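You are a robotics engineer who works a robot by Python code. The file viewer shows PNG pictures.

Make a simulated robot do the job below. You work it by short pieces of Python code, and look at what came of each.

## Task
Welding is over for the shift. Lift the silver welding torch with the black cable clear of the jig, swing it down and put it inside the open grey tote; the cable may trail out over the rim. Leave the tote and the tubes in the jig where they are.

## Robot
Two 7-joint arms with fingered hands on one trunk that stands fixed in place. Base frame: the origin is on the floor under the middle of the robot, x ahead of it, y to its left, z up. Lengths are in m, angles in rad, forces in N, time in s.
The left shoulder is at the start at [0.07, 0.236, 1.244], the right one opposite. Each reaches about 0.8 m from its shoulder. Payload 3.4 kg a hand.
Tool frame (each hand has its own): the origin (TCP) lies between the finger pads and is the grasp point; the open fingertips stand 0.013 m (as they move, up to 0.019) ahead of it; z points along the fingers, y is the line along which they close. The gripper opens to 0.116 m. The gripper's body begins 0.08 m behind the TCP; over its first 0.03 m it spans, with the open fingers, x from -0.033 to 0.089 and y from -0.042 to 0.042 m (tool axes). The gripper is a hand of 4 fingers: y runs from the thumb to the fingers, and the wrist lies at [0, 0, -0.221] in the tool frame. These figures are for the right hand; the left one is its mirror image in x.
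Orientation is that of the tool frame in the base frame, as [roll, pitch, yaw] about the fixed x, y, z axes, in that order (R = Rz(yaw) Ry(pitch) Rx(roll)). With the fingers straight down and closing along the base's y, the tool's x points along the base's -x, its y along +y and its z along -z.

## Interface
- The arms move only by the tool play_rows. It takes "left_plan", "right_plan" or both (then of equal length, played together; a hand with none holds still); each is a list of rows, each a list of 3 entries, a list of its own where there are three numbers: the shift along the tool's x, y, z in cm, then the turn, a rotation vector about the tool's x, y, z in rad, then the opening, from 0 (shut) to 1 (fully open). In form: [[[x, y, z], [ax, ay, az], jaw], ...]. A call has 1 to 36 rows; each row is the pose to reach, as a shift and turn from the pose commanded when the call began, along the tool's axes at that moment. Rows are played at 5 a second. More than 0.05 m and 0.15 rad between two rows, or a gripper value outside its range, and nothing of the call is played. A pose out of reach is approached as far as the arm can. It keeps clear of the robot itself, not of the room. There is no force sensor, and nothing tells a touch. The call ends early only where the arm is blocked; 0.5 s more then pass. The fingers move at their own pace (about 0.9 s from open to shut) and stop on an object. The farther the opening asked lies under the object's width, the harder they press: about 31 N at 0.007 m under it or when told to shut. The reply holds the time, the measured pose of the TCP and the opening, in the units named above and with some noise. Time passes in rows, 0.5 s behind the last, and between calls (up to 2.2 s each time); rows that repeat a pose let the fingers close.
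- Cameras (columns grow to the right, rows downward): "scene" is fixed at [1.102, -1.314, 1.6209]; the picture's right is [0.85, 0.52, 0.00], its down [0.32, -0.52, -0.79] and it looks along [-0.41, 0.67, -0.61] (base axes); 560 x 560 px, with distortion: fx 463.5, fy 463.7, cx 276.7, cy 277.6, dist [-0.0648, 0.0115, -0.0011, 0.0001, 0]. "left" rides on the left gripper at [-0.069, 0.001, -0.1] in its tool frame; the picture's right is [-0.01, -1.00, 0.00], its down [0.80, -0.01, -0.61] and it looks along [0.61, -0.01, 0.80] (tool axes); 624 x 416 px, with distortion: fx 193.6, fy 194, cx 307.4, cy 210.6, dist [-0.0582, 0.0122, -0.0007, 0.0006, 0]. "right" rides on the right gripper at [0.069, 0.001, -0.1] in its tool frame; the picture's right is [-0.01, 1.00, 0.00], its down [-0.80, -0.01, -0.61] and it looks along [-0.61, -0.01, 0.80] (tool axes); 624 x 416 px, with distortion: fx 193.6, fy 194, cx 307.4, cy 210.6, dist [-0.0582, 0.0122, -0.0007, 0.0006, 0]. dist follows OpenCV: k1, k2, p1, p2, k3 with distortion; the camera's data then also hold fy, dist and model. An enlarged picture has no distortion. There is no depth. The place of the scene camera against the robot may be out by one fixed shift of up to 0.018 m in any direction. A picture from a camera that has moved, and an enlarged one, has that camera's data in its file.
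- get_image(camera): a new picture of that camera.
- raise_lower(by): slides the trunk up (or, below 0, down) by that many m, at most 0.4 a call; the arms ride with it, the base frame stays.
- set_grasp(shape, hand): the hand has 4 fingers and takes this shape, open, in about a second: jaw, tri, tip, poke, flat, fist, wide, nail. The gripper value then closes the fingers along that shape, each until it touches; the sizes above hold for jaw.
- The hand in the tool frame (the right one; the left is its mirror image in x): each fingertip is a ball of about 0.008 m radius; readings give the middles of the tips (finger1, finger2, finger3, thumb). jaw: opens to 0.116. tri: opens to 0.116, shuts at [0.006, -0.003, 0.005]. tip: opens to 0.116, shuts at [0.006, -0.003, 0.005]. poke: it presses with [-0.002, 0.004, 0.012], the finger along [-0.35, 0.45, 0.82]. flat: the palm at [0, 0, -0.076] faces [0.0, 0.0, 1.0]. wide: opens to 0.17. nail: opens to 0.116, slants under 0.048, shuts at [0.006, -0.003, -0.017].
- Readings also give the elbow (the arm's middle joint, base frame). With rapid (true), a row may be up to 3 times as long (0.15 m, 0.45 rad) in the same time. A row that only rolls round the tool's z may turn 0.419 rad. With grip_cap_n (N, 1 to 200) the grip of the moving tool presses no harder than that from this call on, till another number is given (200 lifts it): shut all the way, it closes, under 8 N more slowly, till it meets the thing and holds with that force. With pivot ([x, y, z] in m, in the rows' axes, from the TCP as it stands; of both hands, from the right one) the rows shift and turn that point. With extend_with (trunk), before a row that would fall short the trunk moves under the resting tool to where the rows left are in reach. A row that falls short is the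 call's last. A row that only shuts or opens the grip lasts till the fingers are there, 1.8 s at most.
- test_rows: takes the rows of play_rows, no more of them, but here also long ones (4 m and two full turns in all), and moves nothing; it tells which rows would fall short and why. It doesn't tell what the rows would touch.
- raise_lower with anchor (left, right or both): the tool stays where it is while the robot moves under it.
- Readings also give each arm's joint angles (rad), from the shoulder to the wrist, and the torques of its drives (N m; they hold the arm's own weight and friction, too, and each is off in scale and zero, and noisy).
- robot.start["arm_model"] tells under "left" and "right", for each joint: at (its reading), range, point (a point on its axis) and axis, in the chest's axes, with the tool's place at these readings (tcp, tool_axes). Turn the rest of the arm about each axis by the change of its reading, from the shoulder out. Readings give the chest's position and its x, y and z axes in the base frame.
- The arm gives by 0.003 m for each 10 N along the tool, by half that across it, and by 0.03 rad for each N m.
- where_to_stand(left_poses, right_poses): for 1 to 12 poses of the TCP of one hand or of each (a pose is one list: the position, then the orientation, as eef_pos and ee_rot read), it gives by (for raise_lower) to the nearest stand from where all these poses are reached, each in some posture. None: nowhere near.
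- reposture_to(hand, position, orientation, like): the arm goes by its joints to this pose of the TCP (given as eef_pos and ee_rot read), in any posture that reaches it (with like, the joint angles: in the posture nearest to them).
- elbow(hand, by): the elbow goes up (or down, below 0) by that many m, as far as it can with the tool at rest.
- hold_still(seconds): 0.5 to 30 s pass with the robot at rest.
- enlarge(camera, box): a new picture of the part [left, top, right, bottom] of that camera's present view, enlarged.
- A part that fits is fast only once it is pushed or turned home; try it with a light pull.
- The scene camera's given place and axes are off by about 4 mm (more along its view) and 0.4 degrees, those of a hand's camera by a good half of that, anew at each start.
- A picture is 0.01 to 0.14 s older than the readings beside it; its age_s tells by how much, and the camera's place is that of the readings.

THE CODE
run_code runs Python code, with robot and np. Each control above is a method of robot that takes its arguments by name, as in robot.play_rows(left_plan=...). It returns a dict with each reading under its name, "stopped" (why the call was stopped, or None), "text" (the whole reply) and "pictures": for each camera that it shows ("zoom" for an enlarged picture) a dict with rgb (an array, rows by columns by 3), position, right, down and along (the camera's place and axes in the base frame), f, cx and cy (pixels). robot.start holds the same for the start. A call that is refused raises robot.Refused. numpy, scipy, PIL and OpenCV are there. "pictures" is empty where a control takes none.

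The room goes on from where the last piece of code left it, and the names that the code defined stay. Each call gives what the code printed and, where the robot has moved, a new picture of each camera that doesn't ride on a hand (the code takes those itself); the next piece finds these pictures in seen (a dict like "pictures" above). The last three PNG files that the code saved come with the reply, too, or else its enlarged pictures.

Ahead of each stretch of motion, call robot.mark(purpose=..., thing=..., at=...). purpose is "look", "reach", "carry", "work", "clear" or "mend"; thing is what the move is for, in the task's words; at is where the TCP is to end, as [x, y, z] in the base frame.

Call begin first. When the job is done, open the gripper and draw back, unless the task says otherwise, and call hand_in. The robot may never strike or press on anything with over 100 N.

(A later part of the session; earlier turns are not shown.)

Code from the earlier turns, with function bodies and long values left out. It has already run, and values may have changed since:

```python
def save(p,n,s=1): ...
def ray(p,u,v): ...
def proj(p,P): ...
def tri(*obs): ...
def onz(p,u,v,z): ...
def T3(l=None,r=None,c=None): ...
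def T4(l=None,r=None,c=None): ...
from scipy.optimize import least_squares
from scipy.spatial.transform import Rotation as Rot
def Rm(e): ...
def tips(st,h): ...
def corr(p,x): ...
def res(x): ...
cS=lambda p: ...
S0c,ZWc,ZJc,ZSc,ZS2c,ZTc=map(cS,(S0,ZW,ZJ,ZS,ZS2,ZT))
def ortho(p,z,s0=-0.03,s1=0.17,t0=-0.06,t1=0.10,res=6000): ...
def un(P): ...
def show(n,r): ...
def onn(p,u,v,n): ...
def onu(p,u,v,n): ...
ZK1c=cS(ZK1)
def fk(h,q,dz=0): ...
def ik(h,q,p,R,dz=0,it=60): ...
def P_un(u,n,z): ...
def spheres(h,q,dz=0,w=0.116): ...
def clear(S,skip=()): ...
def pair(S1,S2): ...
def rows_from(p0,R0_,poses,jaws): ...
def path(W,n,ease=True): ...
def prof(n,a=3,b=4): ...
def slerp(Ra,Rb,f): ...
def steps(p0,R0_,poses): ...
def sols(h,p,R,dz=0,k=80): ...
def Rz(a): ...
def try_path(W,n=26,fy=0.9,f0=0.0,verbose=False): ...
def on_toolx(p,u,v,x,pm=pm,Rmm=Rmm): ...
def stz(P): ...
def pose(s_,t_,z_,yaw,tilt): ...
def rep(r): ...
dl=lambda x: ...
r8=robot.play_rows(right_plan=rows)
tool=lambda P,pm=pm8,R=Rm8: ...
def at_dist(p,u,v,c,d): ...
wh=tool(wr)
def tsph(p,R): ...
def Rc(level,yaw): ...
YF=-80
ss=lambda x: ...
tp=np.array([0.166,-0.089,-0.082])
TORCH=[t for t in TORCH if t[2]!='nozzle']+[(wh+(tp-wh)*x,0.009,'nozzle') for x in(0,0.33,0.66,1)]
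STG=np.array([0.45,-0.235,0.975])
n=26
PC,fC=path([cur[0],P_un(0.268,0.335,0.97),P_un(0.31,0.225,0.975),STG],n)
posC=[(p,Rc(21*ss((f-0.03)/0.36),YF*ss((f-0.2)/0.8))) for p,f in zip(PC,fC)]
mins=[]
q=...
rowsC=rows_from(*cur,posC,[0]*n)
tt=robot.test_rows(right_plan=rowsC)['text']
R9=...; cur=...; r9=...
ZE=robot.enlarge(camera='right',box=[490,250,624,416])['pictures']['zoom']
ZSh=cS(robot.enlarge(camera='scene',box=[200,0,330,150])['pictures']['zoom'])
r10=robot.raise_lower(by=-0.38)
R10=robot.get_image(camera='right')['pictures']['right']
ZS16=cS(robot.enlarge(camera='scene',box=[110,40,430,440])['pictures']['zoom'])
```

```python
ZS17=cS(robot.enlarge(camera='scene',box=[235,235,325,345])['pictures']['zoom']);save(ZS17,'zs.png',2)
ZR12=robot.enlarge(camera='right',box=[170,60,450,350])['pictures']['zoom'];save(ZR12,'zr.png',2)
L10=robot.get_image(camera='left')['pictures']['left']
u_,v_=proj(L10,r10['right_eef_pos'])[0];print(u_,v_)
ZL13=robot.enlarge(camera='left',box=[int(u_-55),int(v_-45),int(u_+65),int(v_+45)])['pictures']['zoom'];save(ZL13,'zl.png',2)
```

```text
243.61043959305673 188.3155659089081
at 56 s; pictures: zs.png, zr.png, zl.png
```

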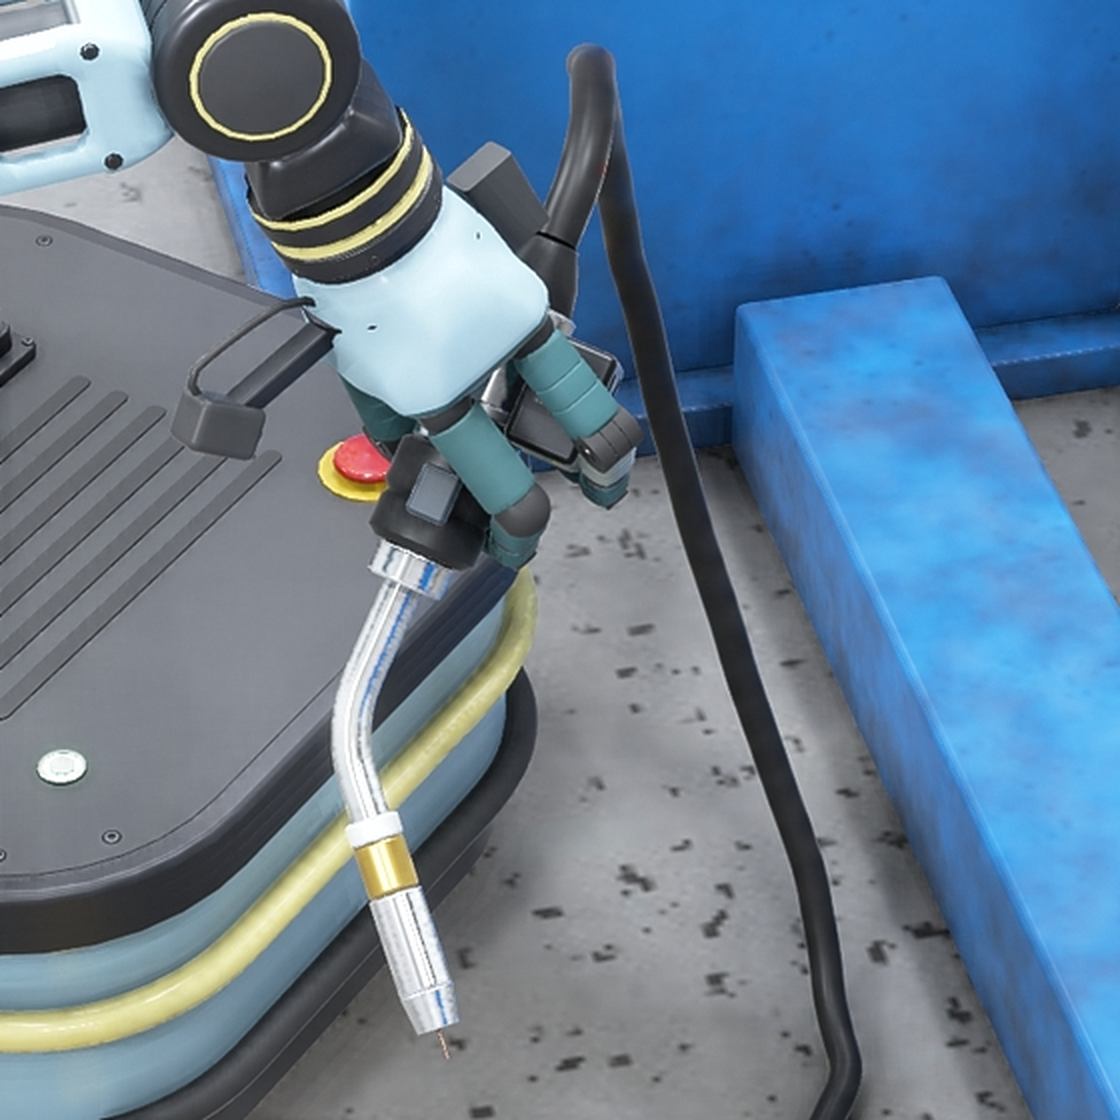

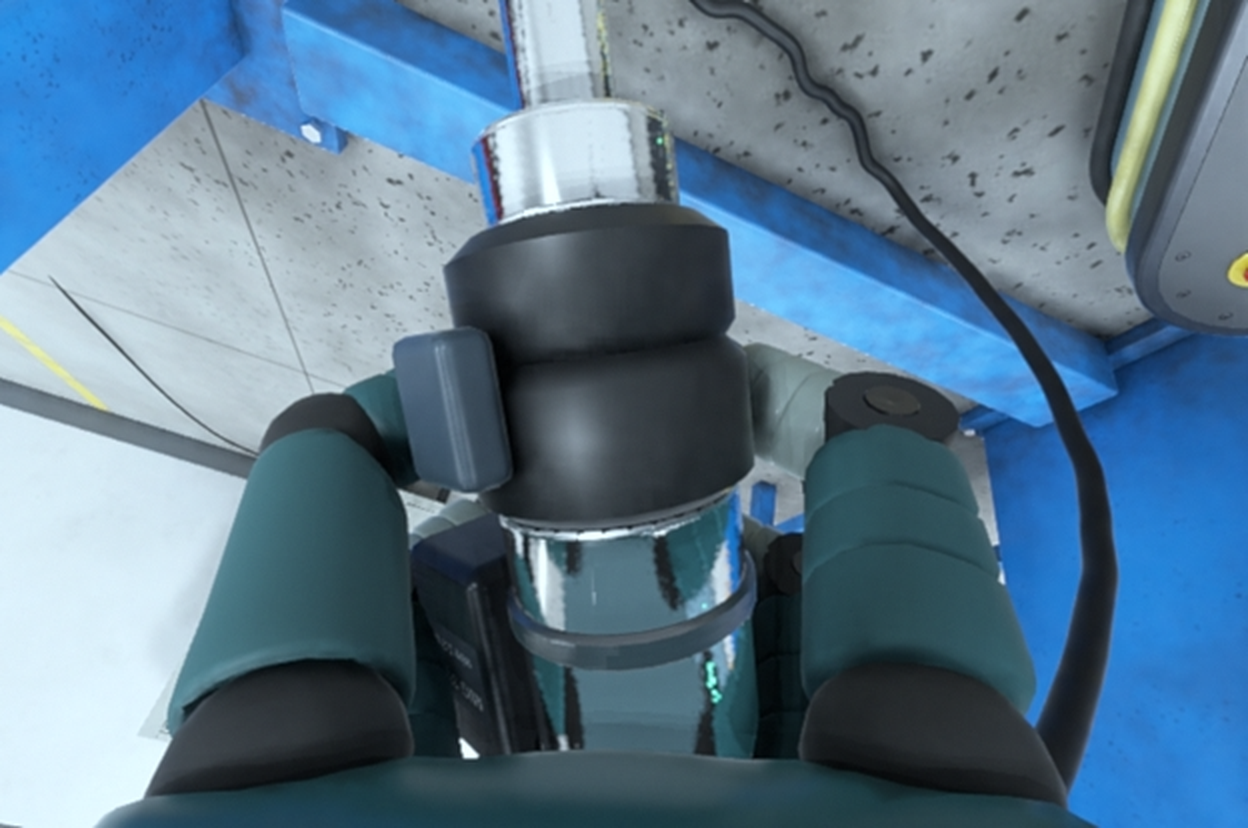

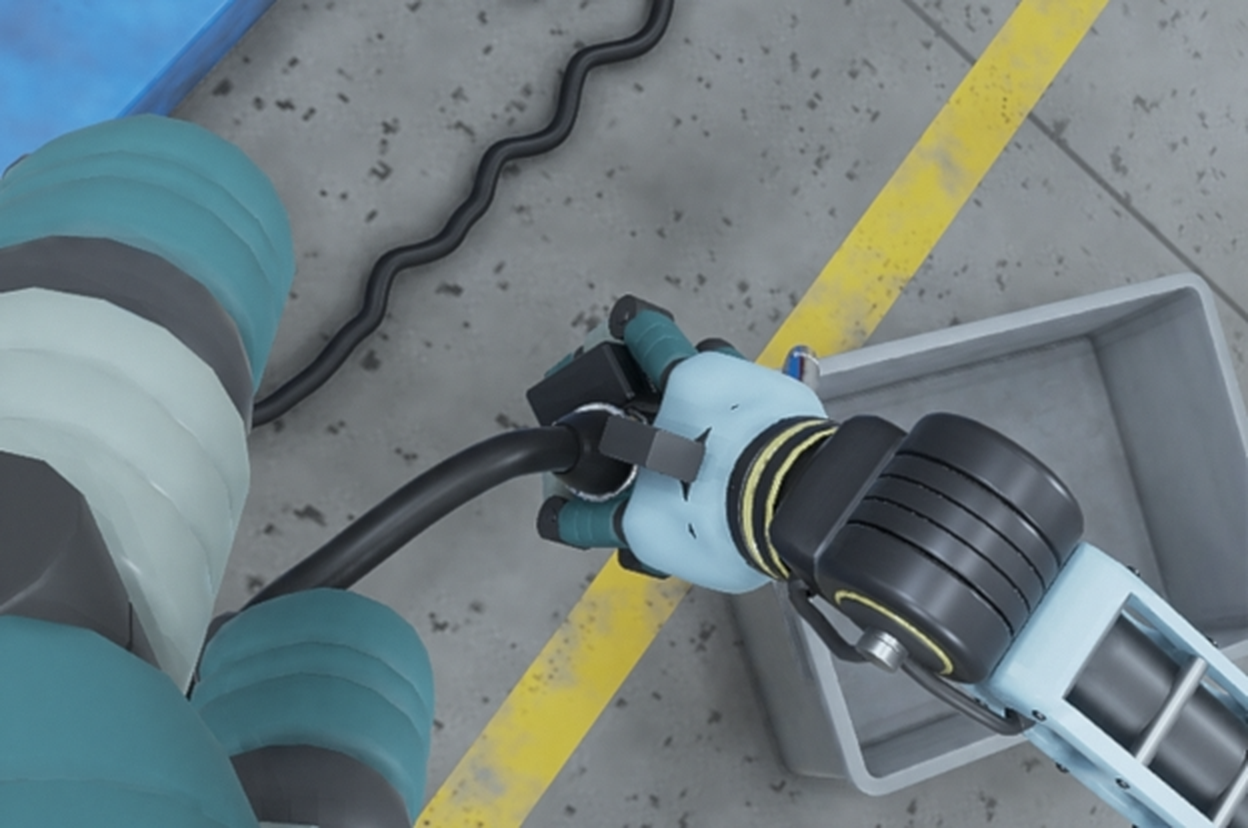

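```python
pmA=np.array(r10['right_eef_pos']);RmA=Rm(r10['right_ee_rot'])
tlA=lambda P:(RmA.T@(np.array(P)-pmA)).round(4)
exw,e=tri((ZL13,572/2,448/2),(ZS17,556/2,238/2));print('exit',exw,e,tlA(exw))
cow,e=tri((ZR12,575/2,150/2),(ZS17,406/2,584/2));print('collar',cow,e,tlA(cow),np.linalg.norm(cow-exw))
btw,e=tri((ZR12,432/2,410/2),(ZS17,433/2,492/2));print('button',btw,e,tlA(btw))
a_=(cow-exw)/np.linalg.norm(cow-exw);print('axis',a_,np.degrees(np.arcsin(a_[2])),np.degrees(np.arctan2(a_[1],a_[0])),RmA.T@a_)
# torch model in its own frame (s,t,h), fit to all observations
M={'exit':(0,0,0),'collar':(0.1245,0,0),'button':(0.0943,0.0,0.0255),'white':(0.206,0.0215,0.0),'end':(0.2585,0.0660,0.0),'wire':(0.2665,0.0735,0.0)}
obsT=[('exit',ZL13,572,448),('exit',ZS17,556,238),('collar',ZS17,406,584),('button',ZR12,432,410),('button',ZS17,433,492),('white',ZS17,374,828),('end',ZS17,438,1028)]
def rT(x):
    R=Rot.from_rotvec(x[3:6]).as_matrix();r=[]
    for k,p,u,v in obsT:
        m=np.array(M[k],float)
        if k=='end': m=np.array([x[6],x[7],0])
        P=x[:3]+R@m;o,d=ray(p,u/2,v/2);r.append(np.cross(P-o,d))
    r.append([0.3*(np.hypot(x[6]-0.206,x[7]-0.0215)-0.068)])
    return np.concatenate(r)
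h_=btw-exw;h_-=a_*(h_@a_);h_/=np.linalg.norm(h_)
x0=np.r_[exw,Rot.from_matrix(np.c_[a_,np.cross(h_,a_),h_]).as_rotvec(),0.2585,0.066]
so=least_squares(rT,x0);xT=so.x;print(np.abs(so.fun).max(),xT[6:])
RTw=Rot.from_rotvec(xT[3:6]).as_matrix();Et=tlA(xT[:3]);RTt=RmA.T@RTw
print('E tool',Et,'axes in tool',RTt.T.round(3),'axes in world',RTw.T.round(3))
endm=np.array([xT[6],xT[7],0]);print('nozzle end',(xT[:3]+RTw@endm).round(3),tlA(xT[:3]+RTw@endm))
for nm,c in {'blk_front_out_top':(0.07,0.035,0.021),'blk_front_out_bot':(0.07,0.035,-0.021),'blk_rear_out_top':(0.028,0.035,0.021),'blk_rear_out_bot':(0.028,0.035,-0.021),'blk_front_in_top':(0.07,0.013,0.021)}.items(): print(nm,(Et+RTt@np.array(c)).round(3))
```

```text
exit [ 0.433  -0.2018  0.6851] [0.0038, 0.0038] [-0.056   0.0102 -0.0762]
collar [ 0.432  -0.29    0.5948] [0.0011, 0.0011] [ 0.0546 -0.0067 -0.0177] 0.1262312560343119
button [ 0.4413 -0.2862  0.6352] [0.0012, 0.0012] [ 0.0332 -0.0221 -0.05  ]
axis [-0.00792197 -0.6987176  -0.71535373] -45.67219622064094 -90.64958417948488 [ 0.87600498 -0.13399558  0.46331465]
0.00332452785855418 [0.25801063 0.06586934]
E tool [-0.0559  0.0099 -0.0764] axes in tool [[ 0.877 -0.14   0.459]
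 [-0.424 -0.677  0.602]
 [ 0.227 -0.723 -0.653]] axes in world [[-0.004 -0.703 -0.711]
 [ 0.942  0.235 -0.238]
 [ 0.335 -0.671  0.662]]
nozzle end [ 0.494 -0.368  0.486] [ 0.1425 -0.0708  0.0818]
blk_front_out_top [-0.005 -0.039 -0.037]
blk_front_out_bot [-0.014 -0.008 -0.009]
blk_rear_out_top [-0.041 -0.033 -0.056]
blk_rear_out_bot [-0.051 -0.003 -0.029]
blk_front_in_top [ 0.005 -0.024 -0.05 ]
at 56 s; pictures: none, as the robot has not moved
```

```python
def Rtorch(h,pitch,roll): return Rz(np.radians(h))@Rot.from_euler('y',np.radians(-pitch)).as_matrix()@Rot.from_euler('x',np.radians(roll)).as_matrix()
print('now roll',np.degrees(np.arctan2(RTw[2,1],RTw[2,2])))
TM=[((d,0,0),r,'body') for d,r in[(-0.02,0.008),(0,0.009),(0.025,0.0175),(0.06,0.0175),(0.095,0.02),(0.12,0.013),(0.165,0.007)]]+[((0.206,0.0215,0),0.009,'noz'),((0.235,0.046,0),0.009,'noz'),((0.258,0.066,0),0.008,'noz'),((0.268,0.075,0),0.001,'wire')]+[((s_,0.033,h),0.002,'block') for s_ in(0.03,0.068) for h in(-0.019,0.019)]
def tsph2(p,R): return [(p+R@(Et+RTt@np.array(c)),r,nm) for c,r,nm in TM]
TC=np.array([0.413,-0.640,0]);TA=np.array([0.145,-0.989,0]);TB=np.array([0.989,0.145,0])
def tote_clear(S):
    best=(9,'','');fl=(9,'')
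    for c,r,nm in S:
        a,b,z=(c-TC)@TA,(c-TC)@TB,c[2]
        for k,lo,hi in[('+y',(-0.203,-0.15,0),(-0.183,0.15,0.18)),('-y',(0.183,-0.15,0),(0.203,0.15,0.18)),('-x',(-0.2,-0.15,0),(0.2,-0.131,0.18)),('+x',(-0.2,0.131,0),(0.2,0.15,0.18))]:
            Q=np.array([a,b,z]);d=np.linalg.norm(np.maximum(0,np.maximum(np.array(lo)-Q,Q-np.array(hi))))-r
            if d<best[0]:best=(round(float(d),3),nm,k)
        if z-r<fl[0]:fl=(round(float(z-r),3),nm)
    return best,fl
qN=np.array(r10['right_joint angles'])
for h,pi_,ro in[(-100,-8,-10),(-100,-12,-15),(-105,-12,-15),(-100,-15,-20),(-105,-18,-15)]:
    Rf=Rtorch(h,pi_,ro)@RTt.T
    Ew=np.array([0.435,-0.525,0]);pf=Ew-Rf@Et;pf[2]=0.025
    print(h,pi_,ro,'TCP',pf.round(3),'z axis',Rf[:,2].round(2),'torch',tote_clear(tsph2(pf,Rf)),'exit z',(pf+Rf@Et)[2].round(3))
    for dz in(-0.66,-0.69):
        q=qN.copy()
        for x in np.linspace(0,1,8): q,e=ik('right',q,(pmA+[0,0,dz+0.38])*(1-x)+pf*x,slerp(RmA,Rf,np.array([x]))[0],dz,it=100)
        print('   ',dz,q.round(2),round(e,4),tote_clear(spheres('right',q,dz,w=0.01)),tote_clear(spheres('right',q,dz,w=0.08)))
```

```text
now roll -19.811610299684197
-100 -8 -10 TCP [ 0.444 -0.608  0.025] z axis [ 0.41 -0.43 -0.8 ] torch ((0.019, 'wire', '-y'), (0.016, 'noz')) exit z 0.071
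    -0.66 [ 0.26  0.88 -0.74  0.86 -2.75  0.45  0.97] 0.0 ((-0.006, 'wrist', '+y'), (0.001, 'tip')) ((-0.006, 'wrist', '+y'), (-0.019, 'tip'))
    -0.69 [ 0.19  0.99 -0.72  1.05 -2.73  0.54  1.01] 0.0 ((-0.006, 'wrist', '+y'), (0.001, 'tip')) ((-0.006, 'wrist', '+y'), (-0.019, 'tip'))
-100 -12 -15 TCP [ 0.442 -0.603  0.025] z axis [ 0.36 -0.35 -0.86] torch ((0.025, 'wire', '-y'), (0.0, 'noz')) exit z 0.079
    -0.66 [ 0.3   0.89 -0.76  0.83 -2.43  0.49  0.66] 0.0 ((0.012, 'wrist', '+y'), (0.003, 'tip')) ((0.012, 'wrist', '+y'), (-0.014, 'tip'))
    -0.69 [ 0.24  1.01 -0.73  1.02 -2.44  0.57  0.75] 0.0 ((0.012, 'wrist', '+y'), (0.003, 'tip')) ((0.012, 'wrist', '+y'), (-0.014, 'tip'))
-105 -12 -15 TCP [ 0.435 -0.604  0.025] z axis [ 0.32 -0.38 -0.86] torch ((0.027, 'wire', '-y'), (0.0, 'noz')) exit z 0.079
    -0.66 [ 0.29  0.9  -0.75  0.87 -2.51  0.55  0.82] 0.0 ((0.007, 'wrist', '+y'), (0.003, 'tip')) ((0.007, 'wrist', '+y'), (-0.014, 'tip'))
    -0.69 [ 0.23  1.01 -0.72  1.05 -2.51  0.63  0.88] 0.0 ((0.007, 'wrist', '+y'), (0.003, 'tip')) ((0.007, 'wrist', '+y'), (-0.014, 'tip'))
-100 -15 -20 TCP [ 0.439 -0.6    0.025] z axis [ 0.3  -0.29 -0.91] torch ((0.033, 'wire', '-y'), (-0.013, 'noz')) exit z 0.084
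    -0.66 [ 0.35  0.88 -0.74  0.78 -2.22  0.57  0.41] 0.0 ((0.028, 'wrist', '+y'), (0.004, 'tip')) ((0.028, 'wrist', '+y'), (-0.01, 'tip'))
    -0.69 [ 0.28  1.   -0.72  0.97 -2.25  0.64  0.52] 0.0 ((0.028, 'wrist', '+y'), (0.004, 'tip')) ((0.028, 'wrist', '+y'), (-0.01, 'tip'))
-105 -18 -15 TCP [ 0.436 -0.598  0.025] z axis [ 0.35 -0.29 -0.89] torch ((0.038, 'wire', '-y'), (-0.018, 'noz')) exit z 0.086
    -0.66 [ 0.28  0.92 -0.73  0.85 -2.27  0.5   0.64] 0.0 ((0.021, 'wrist', '+y'), (0.005, 'tip')) ((0.021, 'wrist', '+y'), (-0.011, 'tip'))
    -0.69 [ 0.22  1.03 -0.7   1.03 -2.3   0.57  0.74] 0.0 ((0.021, 'wrist', '+y'), (0.005, 'tip')) ((0.021, 'wrist', '+y'), (-0.011, 'tip'))
at 56 s; pictures: none, as the robot has not moved
```

```python
robot.mark(purpose='carry',thing='silver welding torch',at=(STG+[0,0,-0.66]).round(3).tolist())
r11=robot.raise_lower(by=-0.28);rep(r11);print(r11['chest position'],r11['left_eef_pos'],r11['left_joint torques'])
ZR13=robot.enlarge(camera='right',box=[170,60,450,350])['pictures']['zoom'];save(ZR13,'zr.png',1.5)
ZS18=cS(robot.enlarge(camera='scene',box=[180,290,340,450])['pictures']['zoom']);save(ZS18,'zs.png',2)
ZL14=robot.enlarge(camera='left',box=[170,120,380,270])['pictures']['zoom'];save(ZL14,'zl.png',2)
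```

```text
time_s: 60.3
right_eef_pos: [0.4505, -0.2354, 0.3162]
right_ee_rot: [-2.92, 0.396, -1.938]
right_grip_width: 0.0203
right_fingertips: [[0.0196, 0.0038, -0.0019], [-0.019, -0.0014, -0.0044], [-0.0192, -0.0109, 0.0], [0.0178, -0.0057, -0.0019]]
right_joint angles: [0.419, 1.199, -0.543, 2.19, -1.951, 1.243, 1.189]
right_joint torques: [6.94, 5.68, 4.66, 3.02, -0.86, -0.34, -0.3]
right_elbow: [0.1372, -0.4866, 0.4936]
trunk travel left (down, up): [-0.091, 0.849]
stopped None stz [ 0.1812 -0.3347  0.3162]
[0.0015, -0.0014, 0.5857] [0.3555, -0.1221, 0.9342] [2.97, 5.44, 2.09, -2.5, -0.31, -0.73, 0.12]
at 60 s; pictures: scene, zr.png, zs.png, zl.png
```

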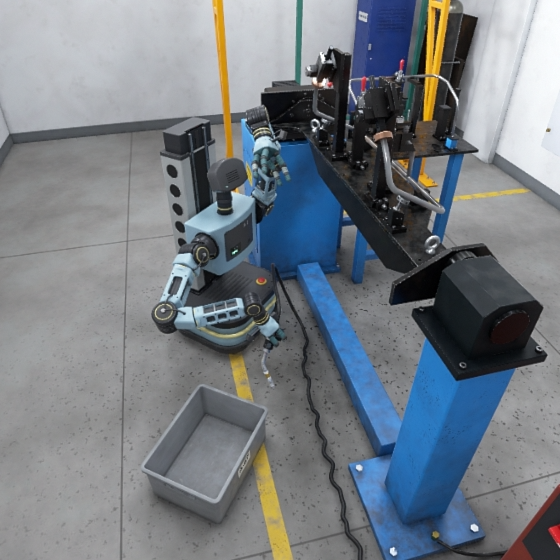

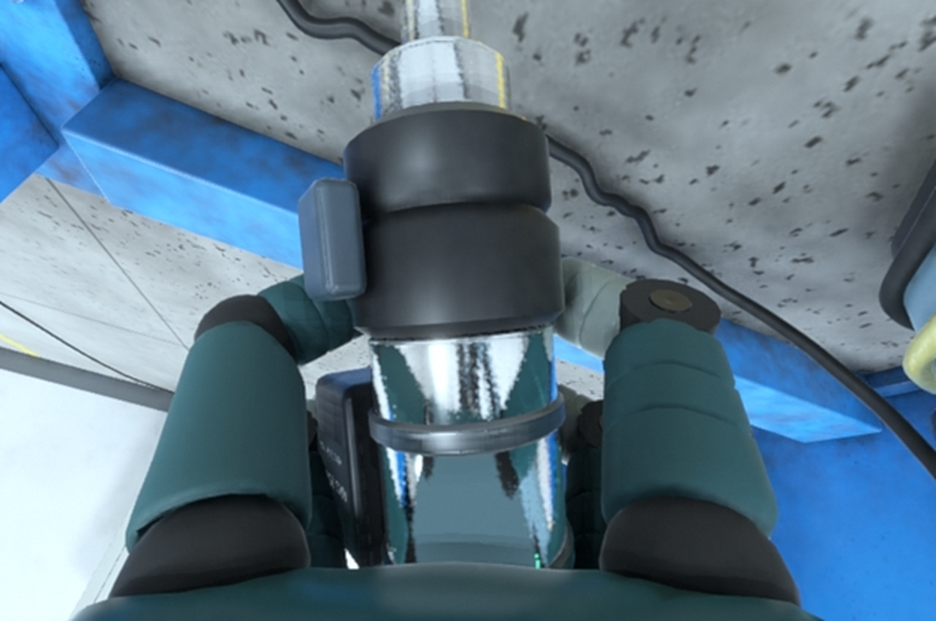

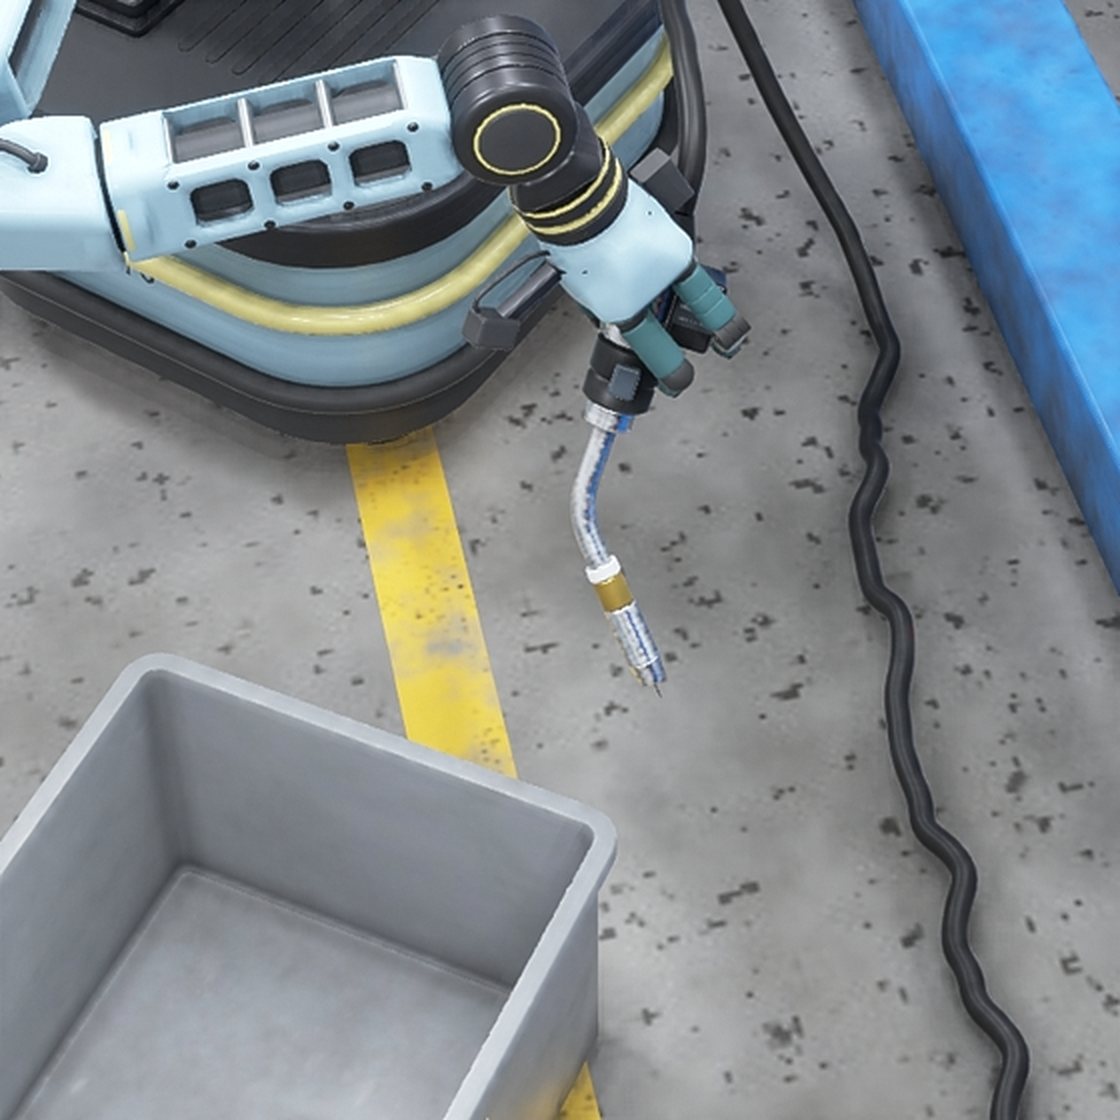

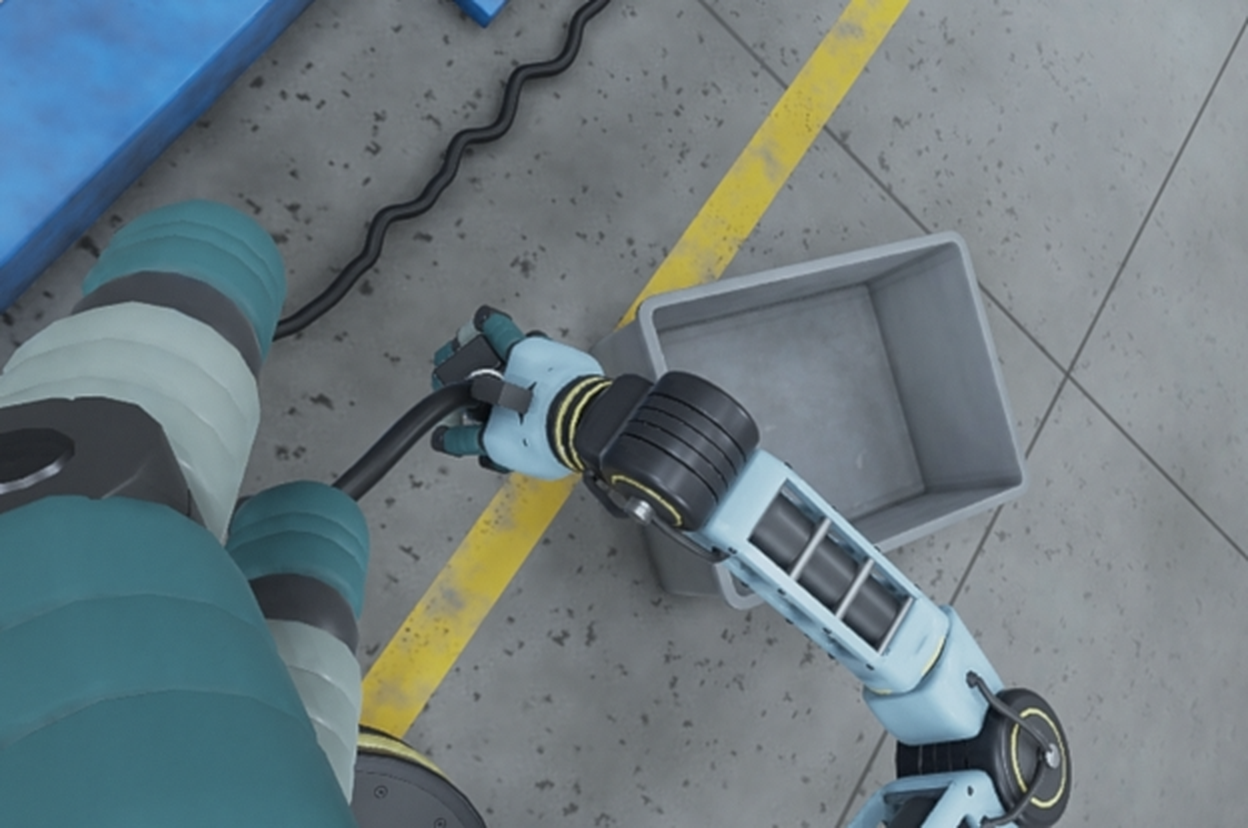

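```python
pmB=np.array(r11['right_eef_pos']);RmB=Rm(r11['right_ee_rot'])
def fit_torch(obs,pm,R,Et0,RTt0):
    M['end']=(0.258,0.066,0.0)
    def rT(x):
        Rr=Rot.from_rotvec(x[3:6]).as_matrix();r=[]
        for k,p,u,v in obs:
            P=x[:3]+Rr@np.array(M[k],float);o,d=ray(p,u,v);r.append(np.cross(P-o,d))
        return np.concatenate(r)
    so=least_squares(rT,np.r_[pm+R@Et0,Rot.from_matrix(R@RTt0).as_rotvec()]);x=so.x;Rw=Rot.from_rotvec(x[3:6]).as_matrix()
    print('res',np.abs(so.fun).max().round(4),'exit',x[:3].round(3),'heading/pitch/roll',np.degrees([np.arctan2(Rw[1,0],Rw[0,0]),np.arcsin(Rw[2,0]),np.arctan2(Rw[2,1],Rw[2,2])]).round(1),'end',(x[:3]+Rw@np.array(M['end'])).round(3))
    return R.T@(x[:3]-pm),R.T@Rw
Et,RTt=fit_torch([('collar',ZS18,304,212),('white',ZS18,302,285.5),('end',ZS18,326,340),('button',ZS18,312.5,190),('button',ZR13,318/1.5,240/1.5),('exit',ZL14,468/2,390/2)],pmB,RmB,Et,RTt)
print(Et.round(3),RTt.T.round(3))
for nm,c in {'blk_front_out_top':(0.07,0.035,0.021),'blk_front_out_bot':(0.07,0.035,-0.021),'blk_rear_out_bot':(0.028,0.035,-0.021),'blk_front_in_top':(0.07,0.013,0.021)}.items(): print(nm,(Et+RTt@np.array(c)).round(3))
print('rim',[tri((ZL14,a/2,b/2),(ZTc,c/1.6,d/1.6)) for a,b,c,d in[(648,306,760,205),(954,238,497,697),(1020,480,113,525),(731,600,421,84)]])
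print('bottom',[onz(ZL14,a/2,b/2,0.005) for a,b in[(866,285),(925,490)]],tri((ZL14,858/2,460/2),(ZTc,313/1.6,587/1.6)))
```

```text
res 0.0018 exit [ 0.433 -0.215  0.406] heading/pitch/roll [-88.7 -54.8 -26. ] end [ 0.495 -0.338  0.179]
[-0.047  0.006 -0.081] [[ 0.807 -0.093  0.583]
 [-0.523 -0.57   0.633]
 [ 0.274 -0.816 -0.509]]
blk_front_out_top [-0.003 -0.038 -0.029]
blk_front_out_bot [-0.014 -0.004 -0.008]
blk_rear_out_bot [-0.048  0.    -0.032]
blk_front_in_top [ 0.009 -0.025 -0.043]
rim [(array([ 0.5218, -0.4385,  0.1827]), [0.0023, 0.0023]), (array([ 0.5742, -0.8091,  0.1781]), [0.0025, 0.0025]), (array([ 0.3027, -0.8484,  0.1768]), [0.0024, 0.0024]), (array([ 0.2462, -0.4745,  0.1739]), [0.0025, 0.0025])]
bottom [array([ 0.5622, -0.8108,  0.005 ]), array([ 0.301 , -0.8491,  0.005 ])] (array([ 0.3553, -0.7548,  0.0044]), [0.0037, 0.0037])
at 60 s; pictures: none, as the robot has not moved
```

```python
TC=np.array([0.411,-0.6425,0]);DZ=0.5857-1.2443
qN=np.array(r11['right_joint angles'])
def hand_sph(p,R,w):
    S=[];T=lambda x,y,z:p+R@np.array([x,y,z])
    S.append((T(0,0,-0.221),0.058,'wrist'))
    for z in(-0.19,-0.16,-0.13):S.append((T(0,0,z),0.04,'neck'))
    for y in(-0.015,0.015):S.append((T(0,y,-0.1),0.036,'palm'))
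    S+=[(T(0.072,0,-0.1),0.022,'cam'),(T(-0.045,0,-0.11),0.02,'box')]
    for x in(-0.019,0.019):
        for y in(-1,1): S+=[(T(x,y*(w/2+0.008),0.005 if w>0.02 else -0.002),0.008,'tip'),(T(x,y*(0.043+w*0.22),-0.04),0.013,'kn')]
    return S
def best_place(pi_,ro):
    out=[]
    for h in range(-125,-60,5):
        Rf=Rtorch(h,pi_,ro)@RTt.T
        z0=0.008-min(tote_clear(tsph2(np.zeros(3),Rf))[1][0],tote_clear(hand_sph(np.zeros(3),Rf,0.01))[1][0])
        for x in np.arange(0.38,0.5,0.01):
            for y in np.arange(-0.66,-0.55,0.01):
                pf=np.array([x,y,z0]);S=tsph2(pf,Rf)
                if max(abs((c-TC)@TA) for c,_,_ in S)>0.183 or max(abs((c-TC)@TB) for c,_,_ in S)>0.131: continue
                c1=tote_clear(S)[0];c2=tote_clear(hand_sph(pf,Rf,0.08))[0]
                out.append((min(c1[0],c2[0]),h,pf.round(3).tolist(),c1,c2,round(float(np.degrees(np.arccos(-Rf[2,2]))))))
    return max(out)
for pi_,ro in[(-13,-15),(-15,-20),(-15,-28),(-18,-25)]: print(pi_,ro,best_place(pi_,ro))
```

```text
-13 -15 (0.019, -80, [0.46, -0.62, 0.041], (0.019, 'wire', '-y'), (0.022, 'wrist', '-x'), 40)
-15 -20 (0.031, -80, [0.45, -0.61, 0.051], (0.031, 'wire', '+x'), (0.031, 'tip', '+x'), 35)
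-15 -28 (0.038, -80, [0.42, -0.61, 0.056], (0.038, 'wire', '-y'), (0.041, 'wrist', '-x'), 29)
-18 -25 (0.046, -80, [0.43, -0.6, 0.063], (0.046, 'body', '+y'), (0.047, 'box', '+y'), 29)
at 60 s; pictures: none, as the robot has not moved
```

```python
cur=(STG+[0,0,DZ],cur[1])
print(cur[0],pmB,Rot.from_matrix(cur[1].T@RmB).as_rotvec().round(3))
Rf=Rtorch(-80,-14,-21)@RTt.T
HOV=np.array([0.445,-0.612,0.175]);n=22
PD,fD=path([cur[0],[0.45,-0.36,0.315],[0.447,-0.52,0.28],[0.445,-0.597,0.225],HOV],n)
g=ss((np.arange(1,n+1))/11)
posD=[(p,R) for p,R in zip(PD,slerp(cur[1],Rf,g))]
print(steps(*cur,posD))
q=qN.copy();mn=9
for i,(p,R) in enumerate(posD):
    q,e=ik('right',q,p,R,DZ);c1=tote_clear(tsph2(p,R));c2=tote_clear(spheres('right',q,DZ,w=0.01));mn=min(mn,c1[0][0],c2[0][0])
    print(i,p.round(3),round(e,3),c1,c2[0],q.round(2))
rowsD=rows_from(*cur,posD,[0]*n)
print(robot.test_rows(right_plan=rowsD)['text'],mn)
```

```text
[ 0.45   -0.235   0.3164] [ 0.4505 -0.2354  0.3162] [-0.013 -0.028  0.011]
(np.float64(0.023194526072931106), 0.09398295822864124)
0 [ 0.45  -0.24   0.316] 0.0 ((0.066, 'noz', '+y'), (0.173, 'wire')) (0.202, 'tip', '+y') [ 0.43  1.2  -0.56  2.2  -1.99  1.27  1.19]
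1 [ 0.45  -0.254  0.316] 0.0 ((0.049, 'noz', '+y'), (0.178, 'wire')) (0.192, 'tip', '+y') [ 0.42  1.23 -0.55  2.2  -2.    1.27  1.17]
2 [ 0.45  -0.274  0.316] 0.0 ((0.023, 'wire', '+y'), (0.187, 'wire')) (0.177, 'tip', '+y') [ 0.41  1.28 -0.55  2.2  -2.02  1.27  1.14]
3 [ 0.45  -0.298  0.316] 0.0 ((0.018, 'wire', '+x'), (0.198, 'wire')) (0.163, 'tip', '+y') [ 0.4   1.33 -0.55  2.21 -2.05  1.26  1.11]
4 [ 0.45  -0.321  0.316] 0.0 ((0.031, 'wire', '+x'), (0.211, 'wire')) (0.149, 'tip', '+y') [ 0.39  1.38 -0.56  2.21 -2.1   1.26  1.09]
5 [ 0.45  -0.344  0.315] 0.0 ((0.045, 'wire', '+x'), (0.225, 'wire')) (0.136, 'tip', '+y') [ 0.37  1.42 -0.57  2.22 -2.16  1.26  1.07]
6 [ 0.45  -0.367  0.315] 0.0 ((0.06, 'wire', '+x'), (0.24, 'wire')) (0.126, 'tip', '+y') [ 0.36  1.47 -0.58  2.22 -2.22  1.24  1.05]
7 [ 0.45  -0.39   0.313] 0.0 ((0.072, 'wire', '+x'), (0.251, 'noz')) (0.118, 'tip', '+y') [ 0.33  1.52 -0.6   2.22 -2.28  1.21  1.04]
8 [ 0.449 -0.413  0.31 ] 0.0 ((0.08, 'noz', '+x'), (0.259, 'noz')) (0.112, 'tip', '+y') [ 0.31  1.57 -0.62  2.2  -2.33  1.17  1.04]
9 [ 0.449 -0.436  0.305] 0.0 ((0.084, 'wire', '+x'), (0.262, 'noz')) (0.102, 'tip', '+y') [ 0.28  1.62 -0.64  2.18 -2.37  1.1   1.04]
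10 [ 0.449 -0.459  0.3  ] 0.0 ((0.081, 'noz', '+x'), (0.259, 'noz')) (0.095, 'tip', '+y') [ 0.26  1.66 -0.67  2.14 -2.37  1.02  1.03]
11 [ 0.448 -0.481  0.293] 0.0 ((0.076, 'wire', '+x'), (0.253, 'noz')) (0.09, 'tip', '+y') [ 0.25  1.7  -0.69  2.08 -2.35  0.93  1.01]
12 [ 0.447 -0.503  0.286] 0.0 ((0.07, 'wire', '+x'), (0.246, 'noz')) (0.087, 'tip', '+y') [ 0.24  1.73 -0.72  2.03 -2.34  0.85  0.98]
13 [ 0.447 -0.525  0.278] 0.0 ((0.063, 'wire', '+x'), (0.238, 'noz')) (0.09, 'tip', '+y') [ 0.22  1.74 -0.74  1.96 -2.32  0.77  0.94]
14 [ 0.446 -0.546  0.268] 0.0 ((0.056, 'wire', '+x'), (0.228, 'noz')) (0.095, 'tip', '+y') [ 0.21  1.73 -0.76  1.89 -2.3   0.71  0.9 ]
15 [ 0.446 -0.566  0.256] 0.0 ((0.048, 'wire', '+x'), (0.216, 'noz')) (0.09, 'tip', '+x') [ 0.19  1.71 -0.77  1.81 -2.28  0.65  0.85]
16 [ 0.445 -0.584  0.242] 0.0 ((0.04, 'wire', '+x'), (0.201, 'noz')) (0.082, 'tip', '+x') [ 0.18  1.67 -0.78  1.73 -2.27  0.6   0.8 ]
17 [ 0.445 -0.598  0.224] 0.0 ((0.035, 'wire', '+x'), (0.183, 'noz')) (0.073, 'tip', '+x') [ 0.17  1.62 -0.79  1.64 -2.27  0.56  0.75]
18 [ 0.445 -0.606  0.204] 0.0 ((0.036, 'wire', '+x'), (0.163, 'noz')) (0.067, 'tip', '+x') [ 0.16  1.56 -0.79  1.57 -2.28  0.53  0.72]
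19 [ 0.445 -0.61   0.189] 0.0 ((0.032, 'wire', '-y'), (0.148, 'noz')) (0.064, 'tip', '+x') [ 0.16  1.51 -0.79  1.52 -2.3   0.52  0.7 ]
20 [ 0.445 -0.612  0.179] 0.0 ((0.031, 'wire', '-y'), (0.138, 'noz')) (0.064, 'tip', '+x') [ 0.16  1.48 -0.79  1.48 -2.31  0.51  0.68]
21 [ 0.445 -0.612  0.175] 0.0 ((0.03, 'wire', '-y'), (0.134, 'noz')) (0.064, 'tip', '+x') [ 0.16  1.46 -0.79  1.47 -2.32  0.5   0.68]
every row is in reach
right fingertips at the last pose, as now bent (base frame): [[0.436, -0.629, 0.178], [0.448, -0.592, 0.175], [0.459, -0.595, 0.176], [0.445, -0.629, 0.184]] 0.018
at 60 s; pictures: scene
```

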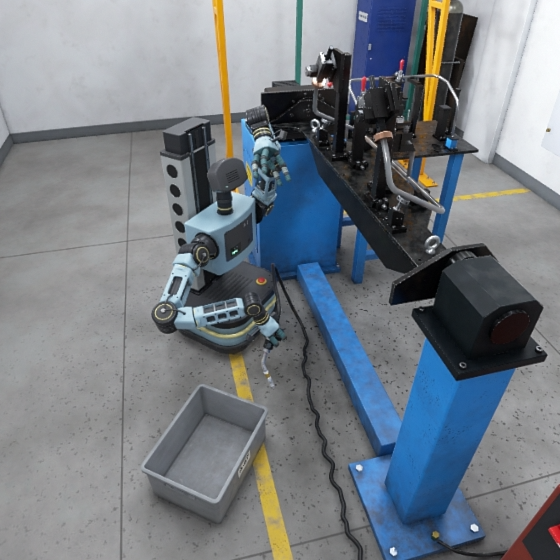

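```python
HOV=np.array([0.44,-0.603,0.23]);n=20
PD,fD=path([cur[0],[0.447,-0.29,0.338],[0.443,-0.40,0.335],[0.44,-0.54,0.288],HOV],n)
g=np.r_[prof(10,2,4),np.ones(n-10)]
posD=[(p,R) for p,R in zip(PD,slerp(cur[1],Rf,g))]
print(steps(*cur,posD))
q=qN.copy();mn=[]
for i,(p,R) in enumerate(posD):
    q,e=ik('right',q,p,R,DZ);mn.append(min(tote_clear(tsph2(p,R))[0][0],tote_clear(spheres('right',q,DZ,w=0.01))[0][0]))
rowsD=rows_from(*cur,posD,[0]*n)
tt=robot.test_rows(right_plan=rowsD)['text'];print(tt,mn)
if tt.startswith('every row') and min(mn)>0.03:
    robot.mark(purpose='carry',thing='silver welding torch',at=HOV.tolist())
    r12=robot.play_rows(right_plan=rowsD);cur=posD[-1];rep(r12)
    ZR14=robot.enlarge(camera='right',box=[170,60,450,350])['pictures']['zoom'];save(ZR14,'zr.png',1.5)
    ZS19=cS(robot.enlarge(camera='scene',box=[150,330,310,490])['pictures']['zoom']);save(ZS19,'zs.png',2)
    ZL15=robot.enlarge(camera='left',box=[220,130,380,250])['pictures']['zoom'];save(ZL15,'zl.png',2)
```

```text
(np.float64(0.023965536538553676), 0.09339354741102111)
every row is in reach
right fingertips at the last pose, as now bent (base frame): [[0.431, -0.62, 0.233], [0.443, -0.583, 0.23], [0.454, -0.586, 0.231], [0.44, -0.62, 0.239]] [0.065, 0.048, 0.04, 0.053, 0.068, 0.083, 0.097, 0.107, 0.112, 0.111, 0.106, 0.098, 0.09, 0.081, 0.072, 0.061, 0.051, 0.045, 0.042, 0.042]
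time_s: 64.7
right_eef_pos: [0.4391, -0.6033, 0.2293]
right_ee_rot: [-2.587, -0.197, -1.805]
right_grip_width: 0.0196
right_fingertips: [[0.0191, 0.0055, -0.0003], [-0.0189, -0.0014, -0.0067], [-0.0192, -0.0125, -0.0002], [0.0188, -0.0065, -0.0024]]
right_joint angles: [0.23, 1.672, -0.862, 1.648, -2.142, 0.503, 0.674]
right_joint torques: [5.65, 13.67, 4.7, -1.96, -1.94, -0.37, -0.69]
right_elbow: [0.0873, -0.5126, 0.5938]
right joints allow a turn about the tool's z of: [2.269, -4.887]
trunk travel left (down, up): [-0.091, 0.849]
stopped None stz [ 0.3246 -0.6737  0.2293]
at 65 s; pictures: scene, zr.png, zs.png, zl.png
```

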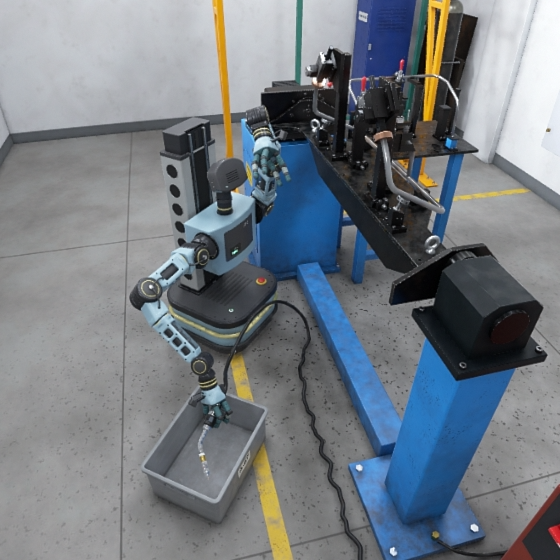

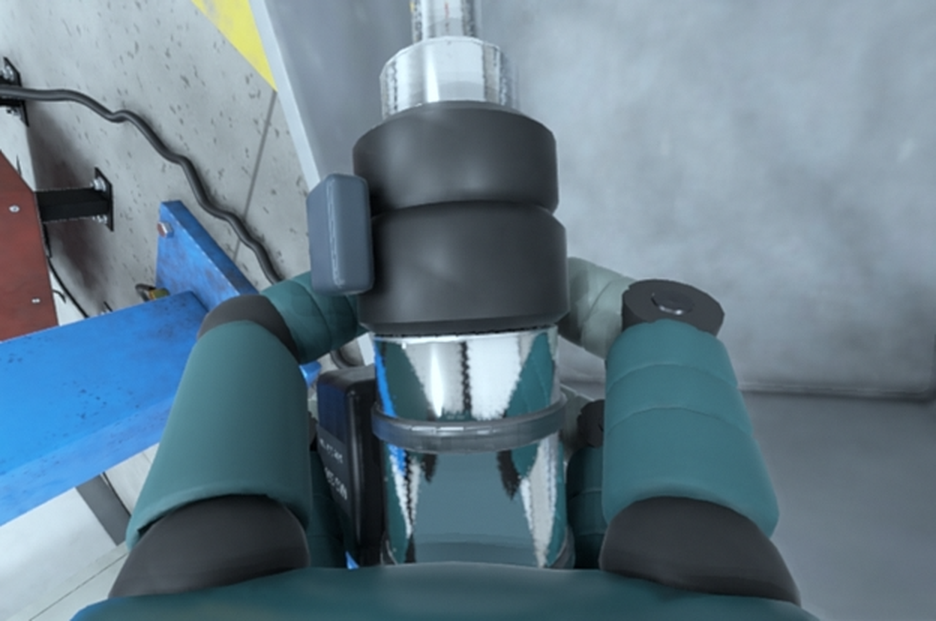

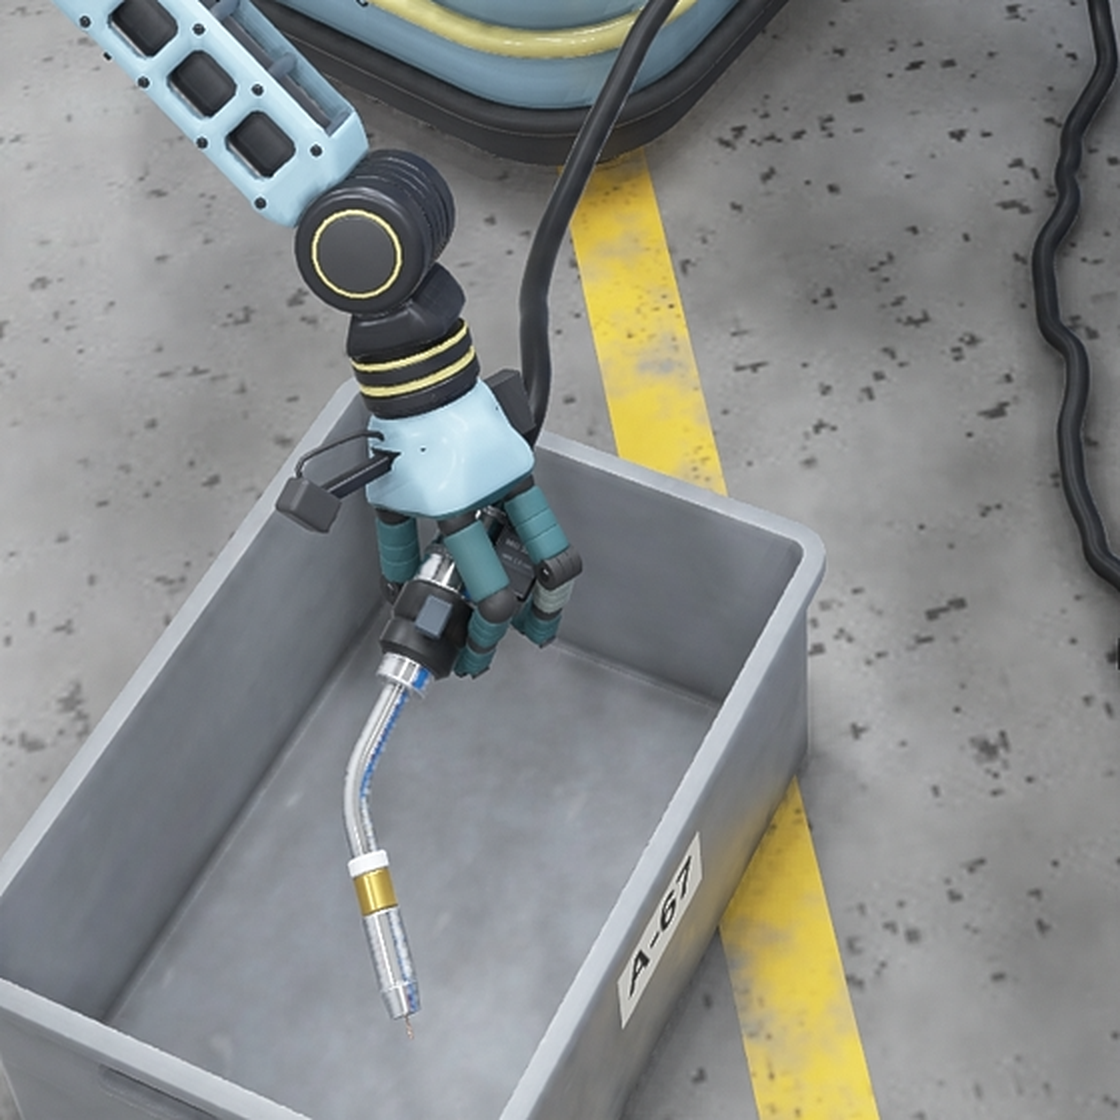

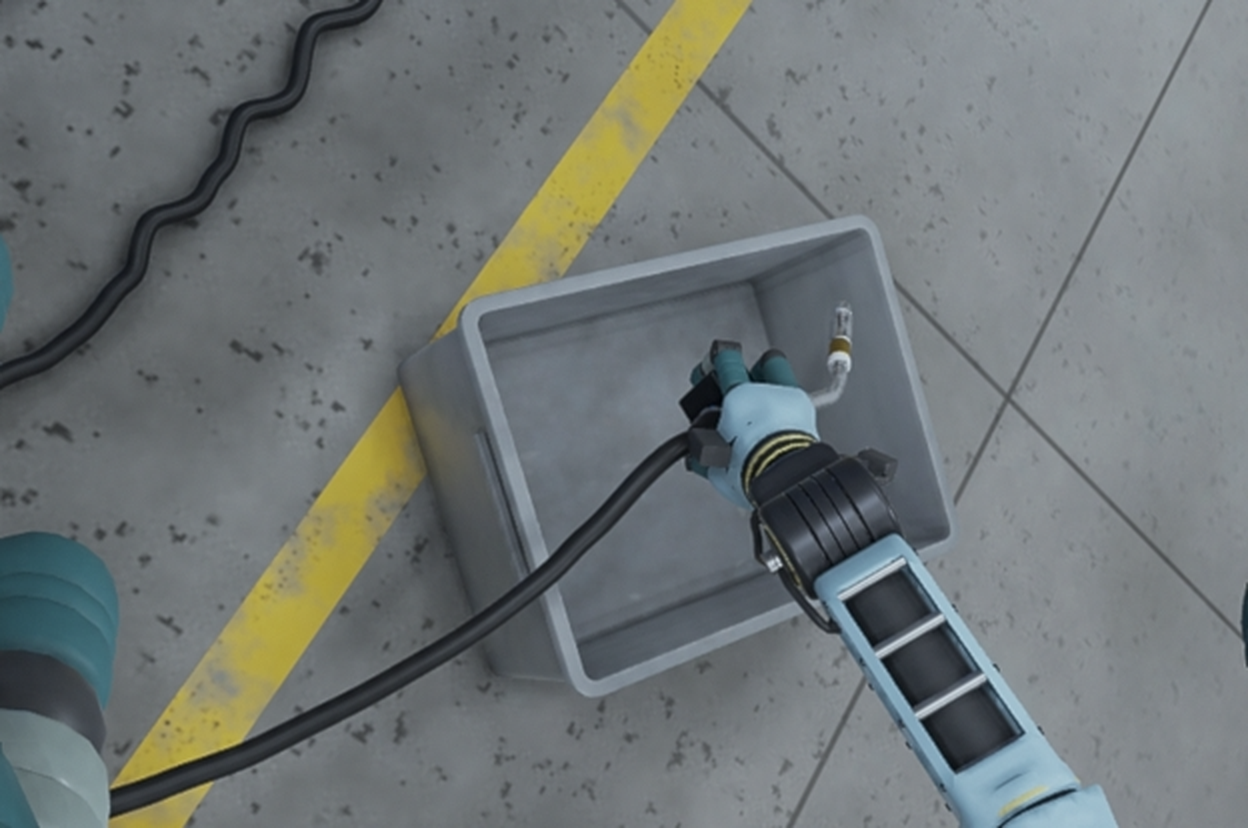

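```python
pmC=np.array(r12['right_eef_pos']);RmC=Rm(r12['right_ee_rot'])
print(cur[0],pmC,Rot.from_matrix(cur[1].T@RmC).as_rotvec().round(3))
Et,RTt=fit_torch([('collar',ZS19,401/2,682/2),('white',ZS19,368/2,864/2),('end',ZS19,405/2,1012/2),('button',ZS19,433/2,615/2),('button',ZR14,326/1.5,234/1.5),('white',ZL15,839/2,362/2),('end',ZL15,843/2,306/2)],pmC,RmC,Et,RTt)
print(Et.round(3),RTt.T.round(3))
print('wire',tri((ZS19,410/2,1038/2),(ZL15,843/2,300/2)))
for PFin in ([0.44,-0.612,0.047],[0.445,-0.618,0.047],[0.44,-0.62,0.047]):
  for dyaw in(0,-4):
    Rq=Rz(np.radians(dyaw))@RmC
    q=np.array(r12['right_joint angles'])
    for x in np.linspace(0,1,6): q,e=ik('right',q,pmC+(np.array(PFin)-pmC)*x,Rq,DZ)
    print(PFin,dyaw,tote_clear(tsph2(np.array(PFin),Rq)),tote_clear(hand_sph(np.array(PFin),Rq,0.01)),tote_clear(hand_sph(np.array(PFin),Rq,0.08)),tote_clear([s for s in spheres('right',q,DZ) if s[2]=='fore'])[0],q.round(2),'exit a',((np.array(PFin)+Rq@Et-TC)@TA).round(3))
```

```text
[ 0.44  -0.603  0.23 ] [ 0.4391 -0.6033  0.2293] [-0.007 -0.037  0.018]
res 0.0027 exit [ 0.409 -0.536  0.29 ] heading/pitch/roll [-82.  -18.3 -18.3] end [ 0.504 -0.763  0.19 ]
[-0.046  0.001 -0.084] [[ 0.805 -0.041  0.591]
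 [-0.488 -0.612  0.622]
 [ 0.336 -0.79  -0.513]]
wire (array([ 0.5107, -0.7687,  0.1837]), [0.0039, 0.0039])
[0.44, -0.612, 0.047] 0 ((0.032, 'wire', '-y'), (-0.001, 'noz')) ((0.029, 'wrist', '-x'), (0.03, 'tip')) ((0.029, 'wrist', '-x'), (0.006, 'tip')) (0.042, 'fore', '-x') [ 0.31  1.06 -0.97  0.93 -2.23  0.28  0.41] exit a -0.097
[0.44, -0.612, 0.047] -4 ((0.029, 'wire', '-y'), (-0.001, 'noz')) ((0.032, 'wrist', '+y'), (0.03, 'tip')) ((0.032, 'wrist', '+y'), (0.006, 'tip')) (0.045, 'fore', '+y') [ 0.3   1.05 -0.95  0.95 -2.36  0.33  0.58] exit a -0.098
[0.445, -0.618, 0.047] 0 ((0.025, 'wire', '-y'), (-0.001, 'noz')) ((0.032, 'wrist', '-x'), (0.03, 'tip')) ((0.032, 'wrist', '-x'), (0.006, 'tip')) (0.045, 'fore', '-x') [ 0.34  1.04 -0.98  0.87 -2.12  0.28  0.28] exit a -0.091
[0.445, -0.618, 0.047] -4 ((0.022, 'wire', '-y'), (-0.001, 'noz')) ((0.036, 'wrist', '-x'), (0.03, 'tip')) ((0.036, 'wrist', '-x'), (0.006, 'tip')) (0.05, 'fore', '-x') [ 0.33  1.03 -0.95  0.89 -2.28  0.32  0.48] exit a -0.092
[0.44, -0.62, 0.047] 0 ((0.024, 'wire', '-y'), (-0.001, 'noz')) ((0.028, 'wrist', '-x'), (0.03, 'tip')) ((0.028, 'wrist', '-x'), (0.006, 'tip')) (0.041, 'fore', '-x') [ 0.33  1.05 -0.98  0.89 -2.12  0.26  0.3 ] exit a -0.089
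[0.44, -0.62, 0.047] -4 ((0.021, 'wire', '-y'), (-0.001, 'noz')) ((0.032, 'wrist', '-x'), (0.03, 'tip')) ((0.032, 'wrist', '-x'), (0.006, 'tip')) (0.045, 'fore', '-x') [ 0.32  1.04 -0.96  0.91 -2.28  0.31  0.49] exit a -0.091
at 65 s; pictures: none, as the robot has not moved
```

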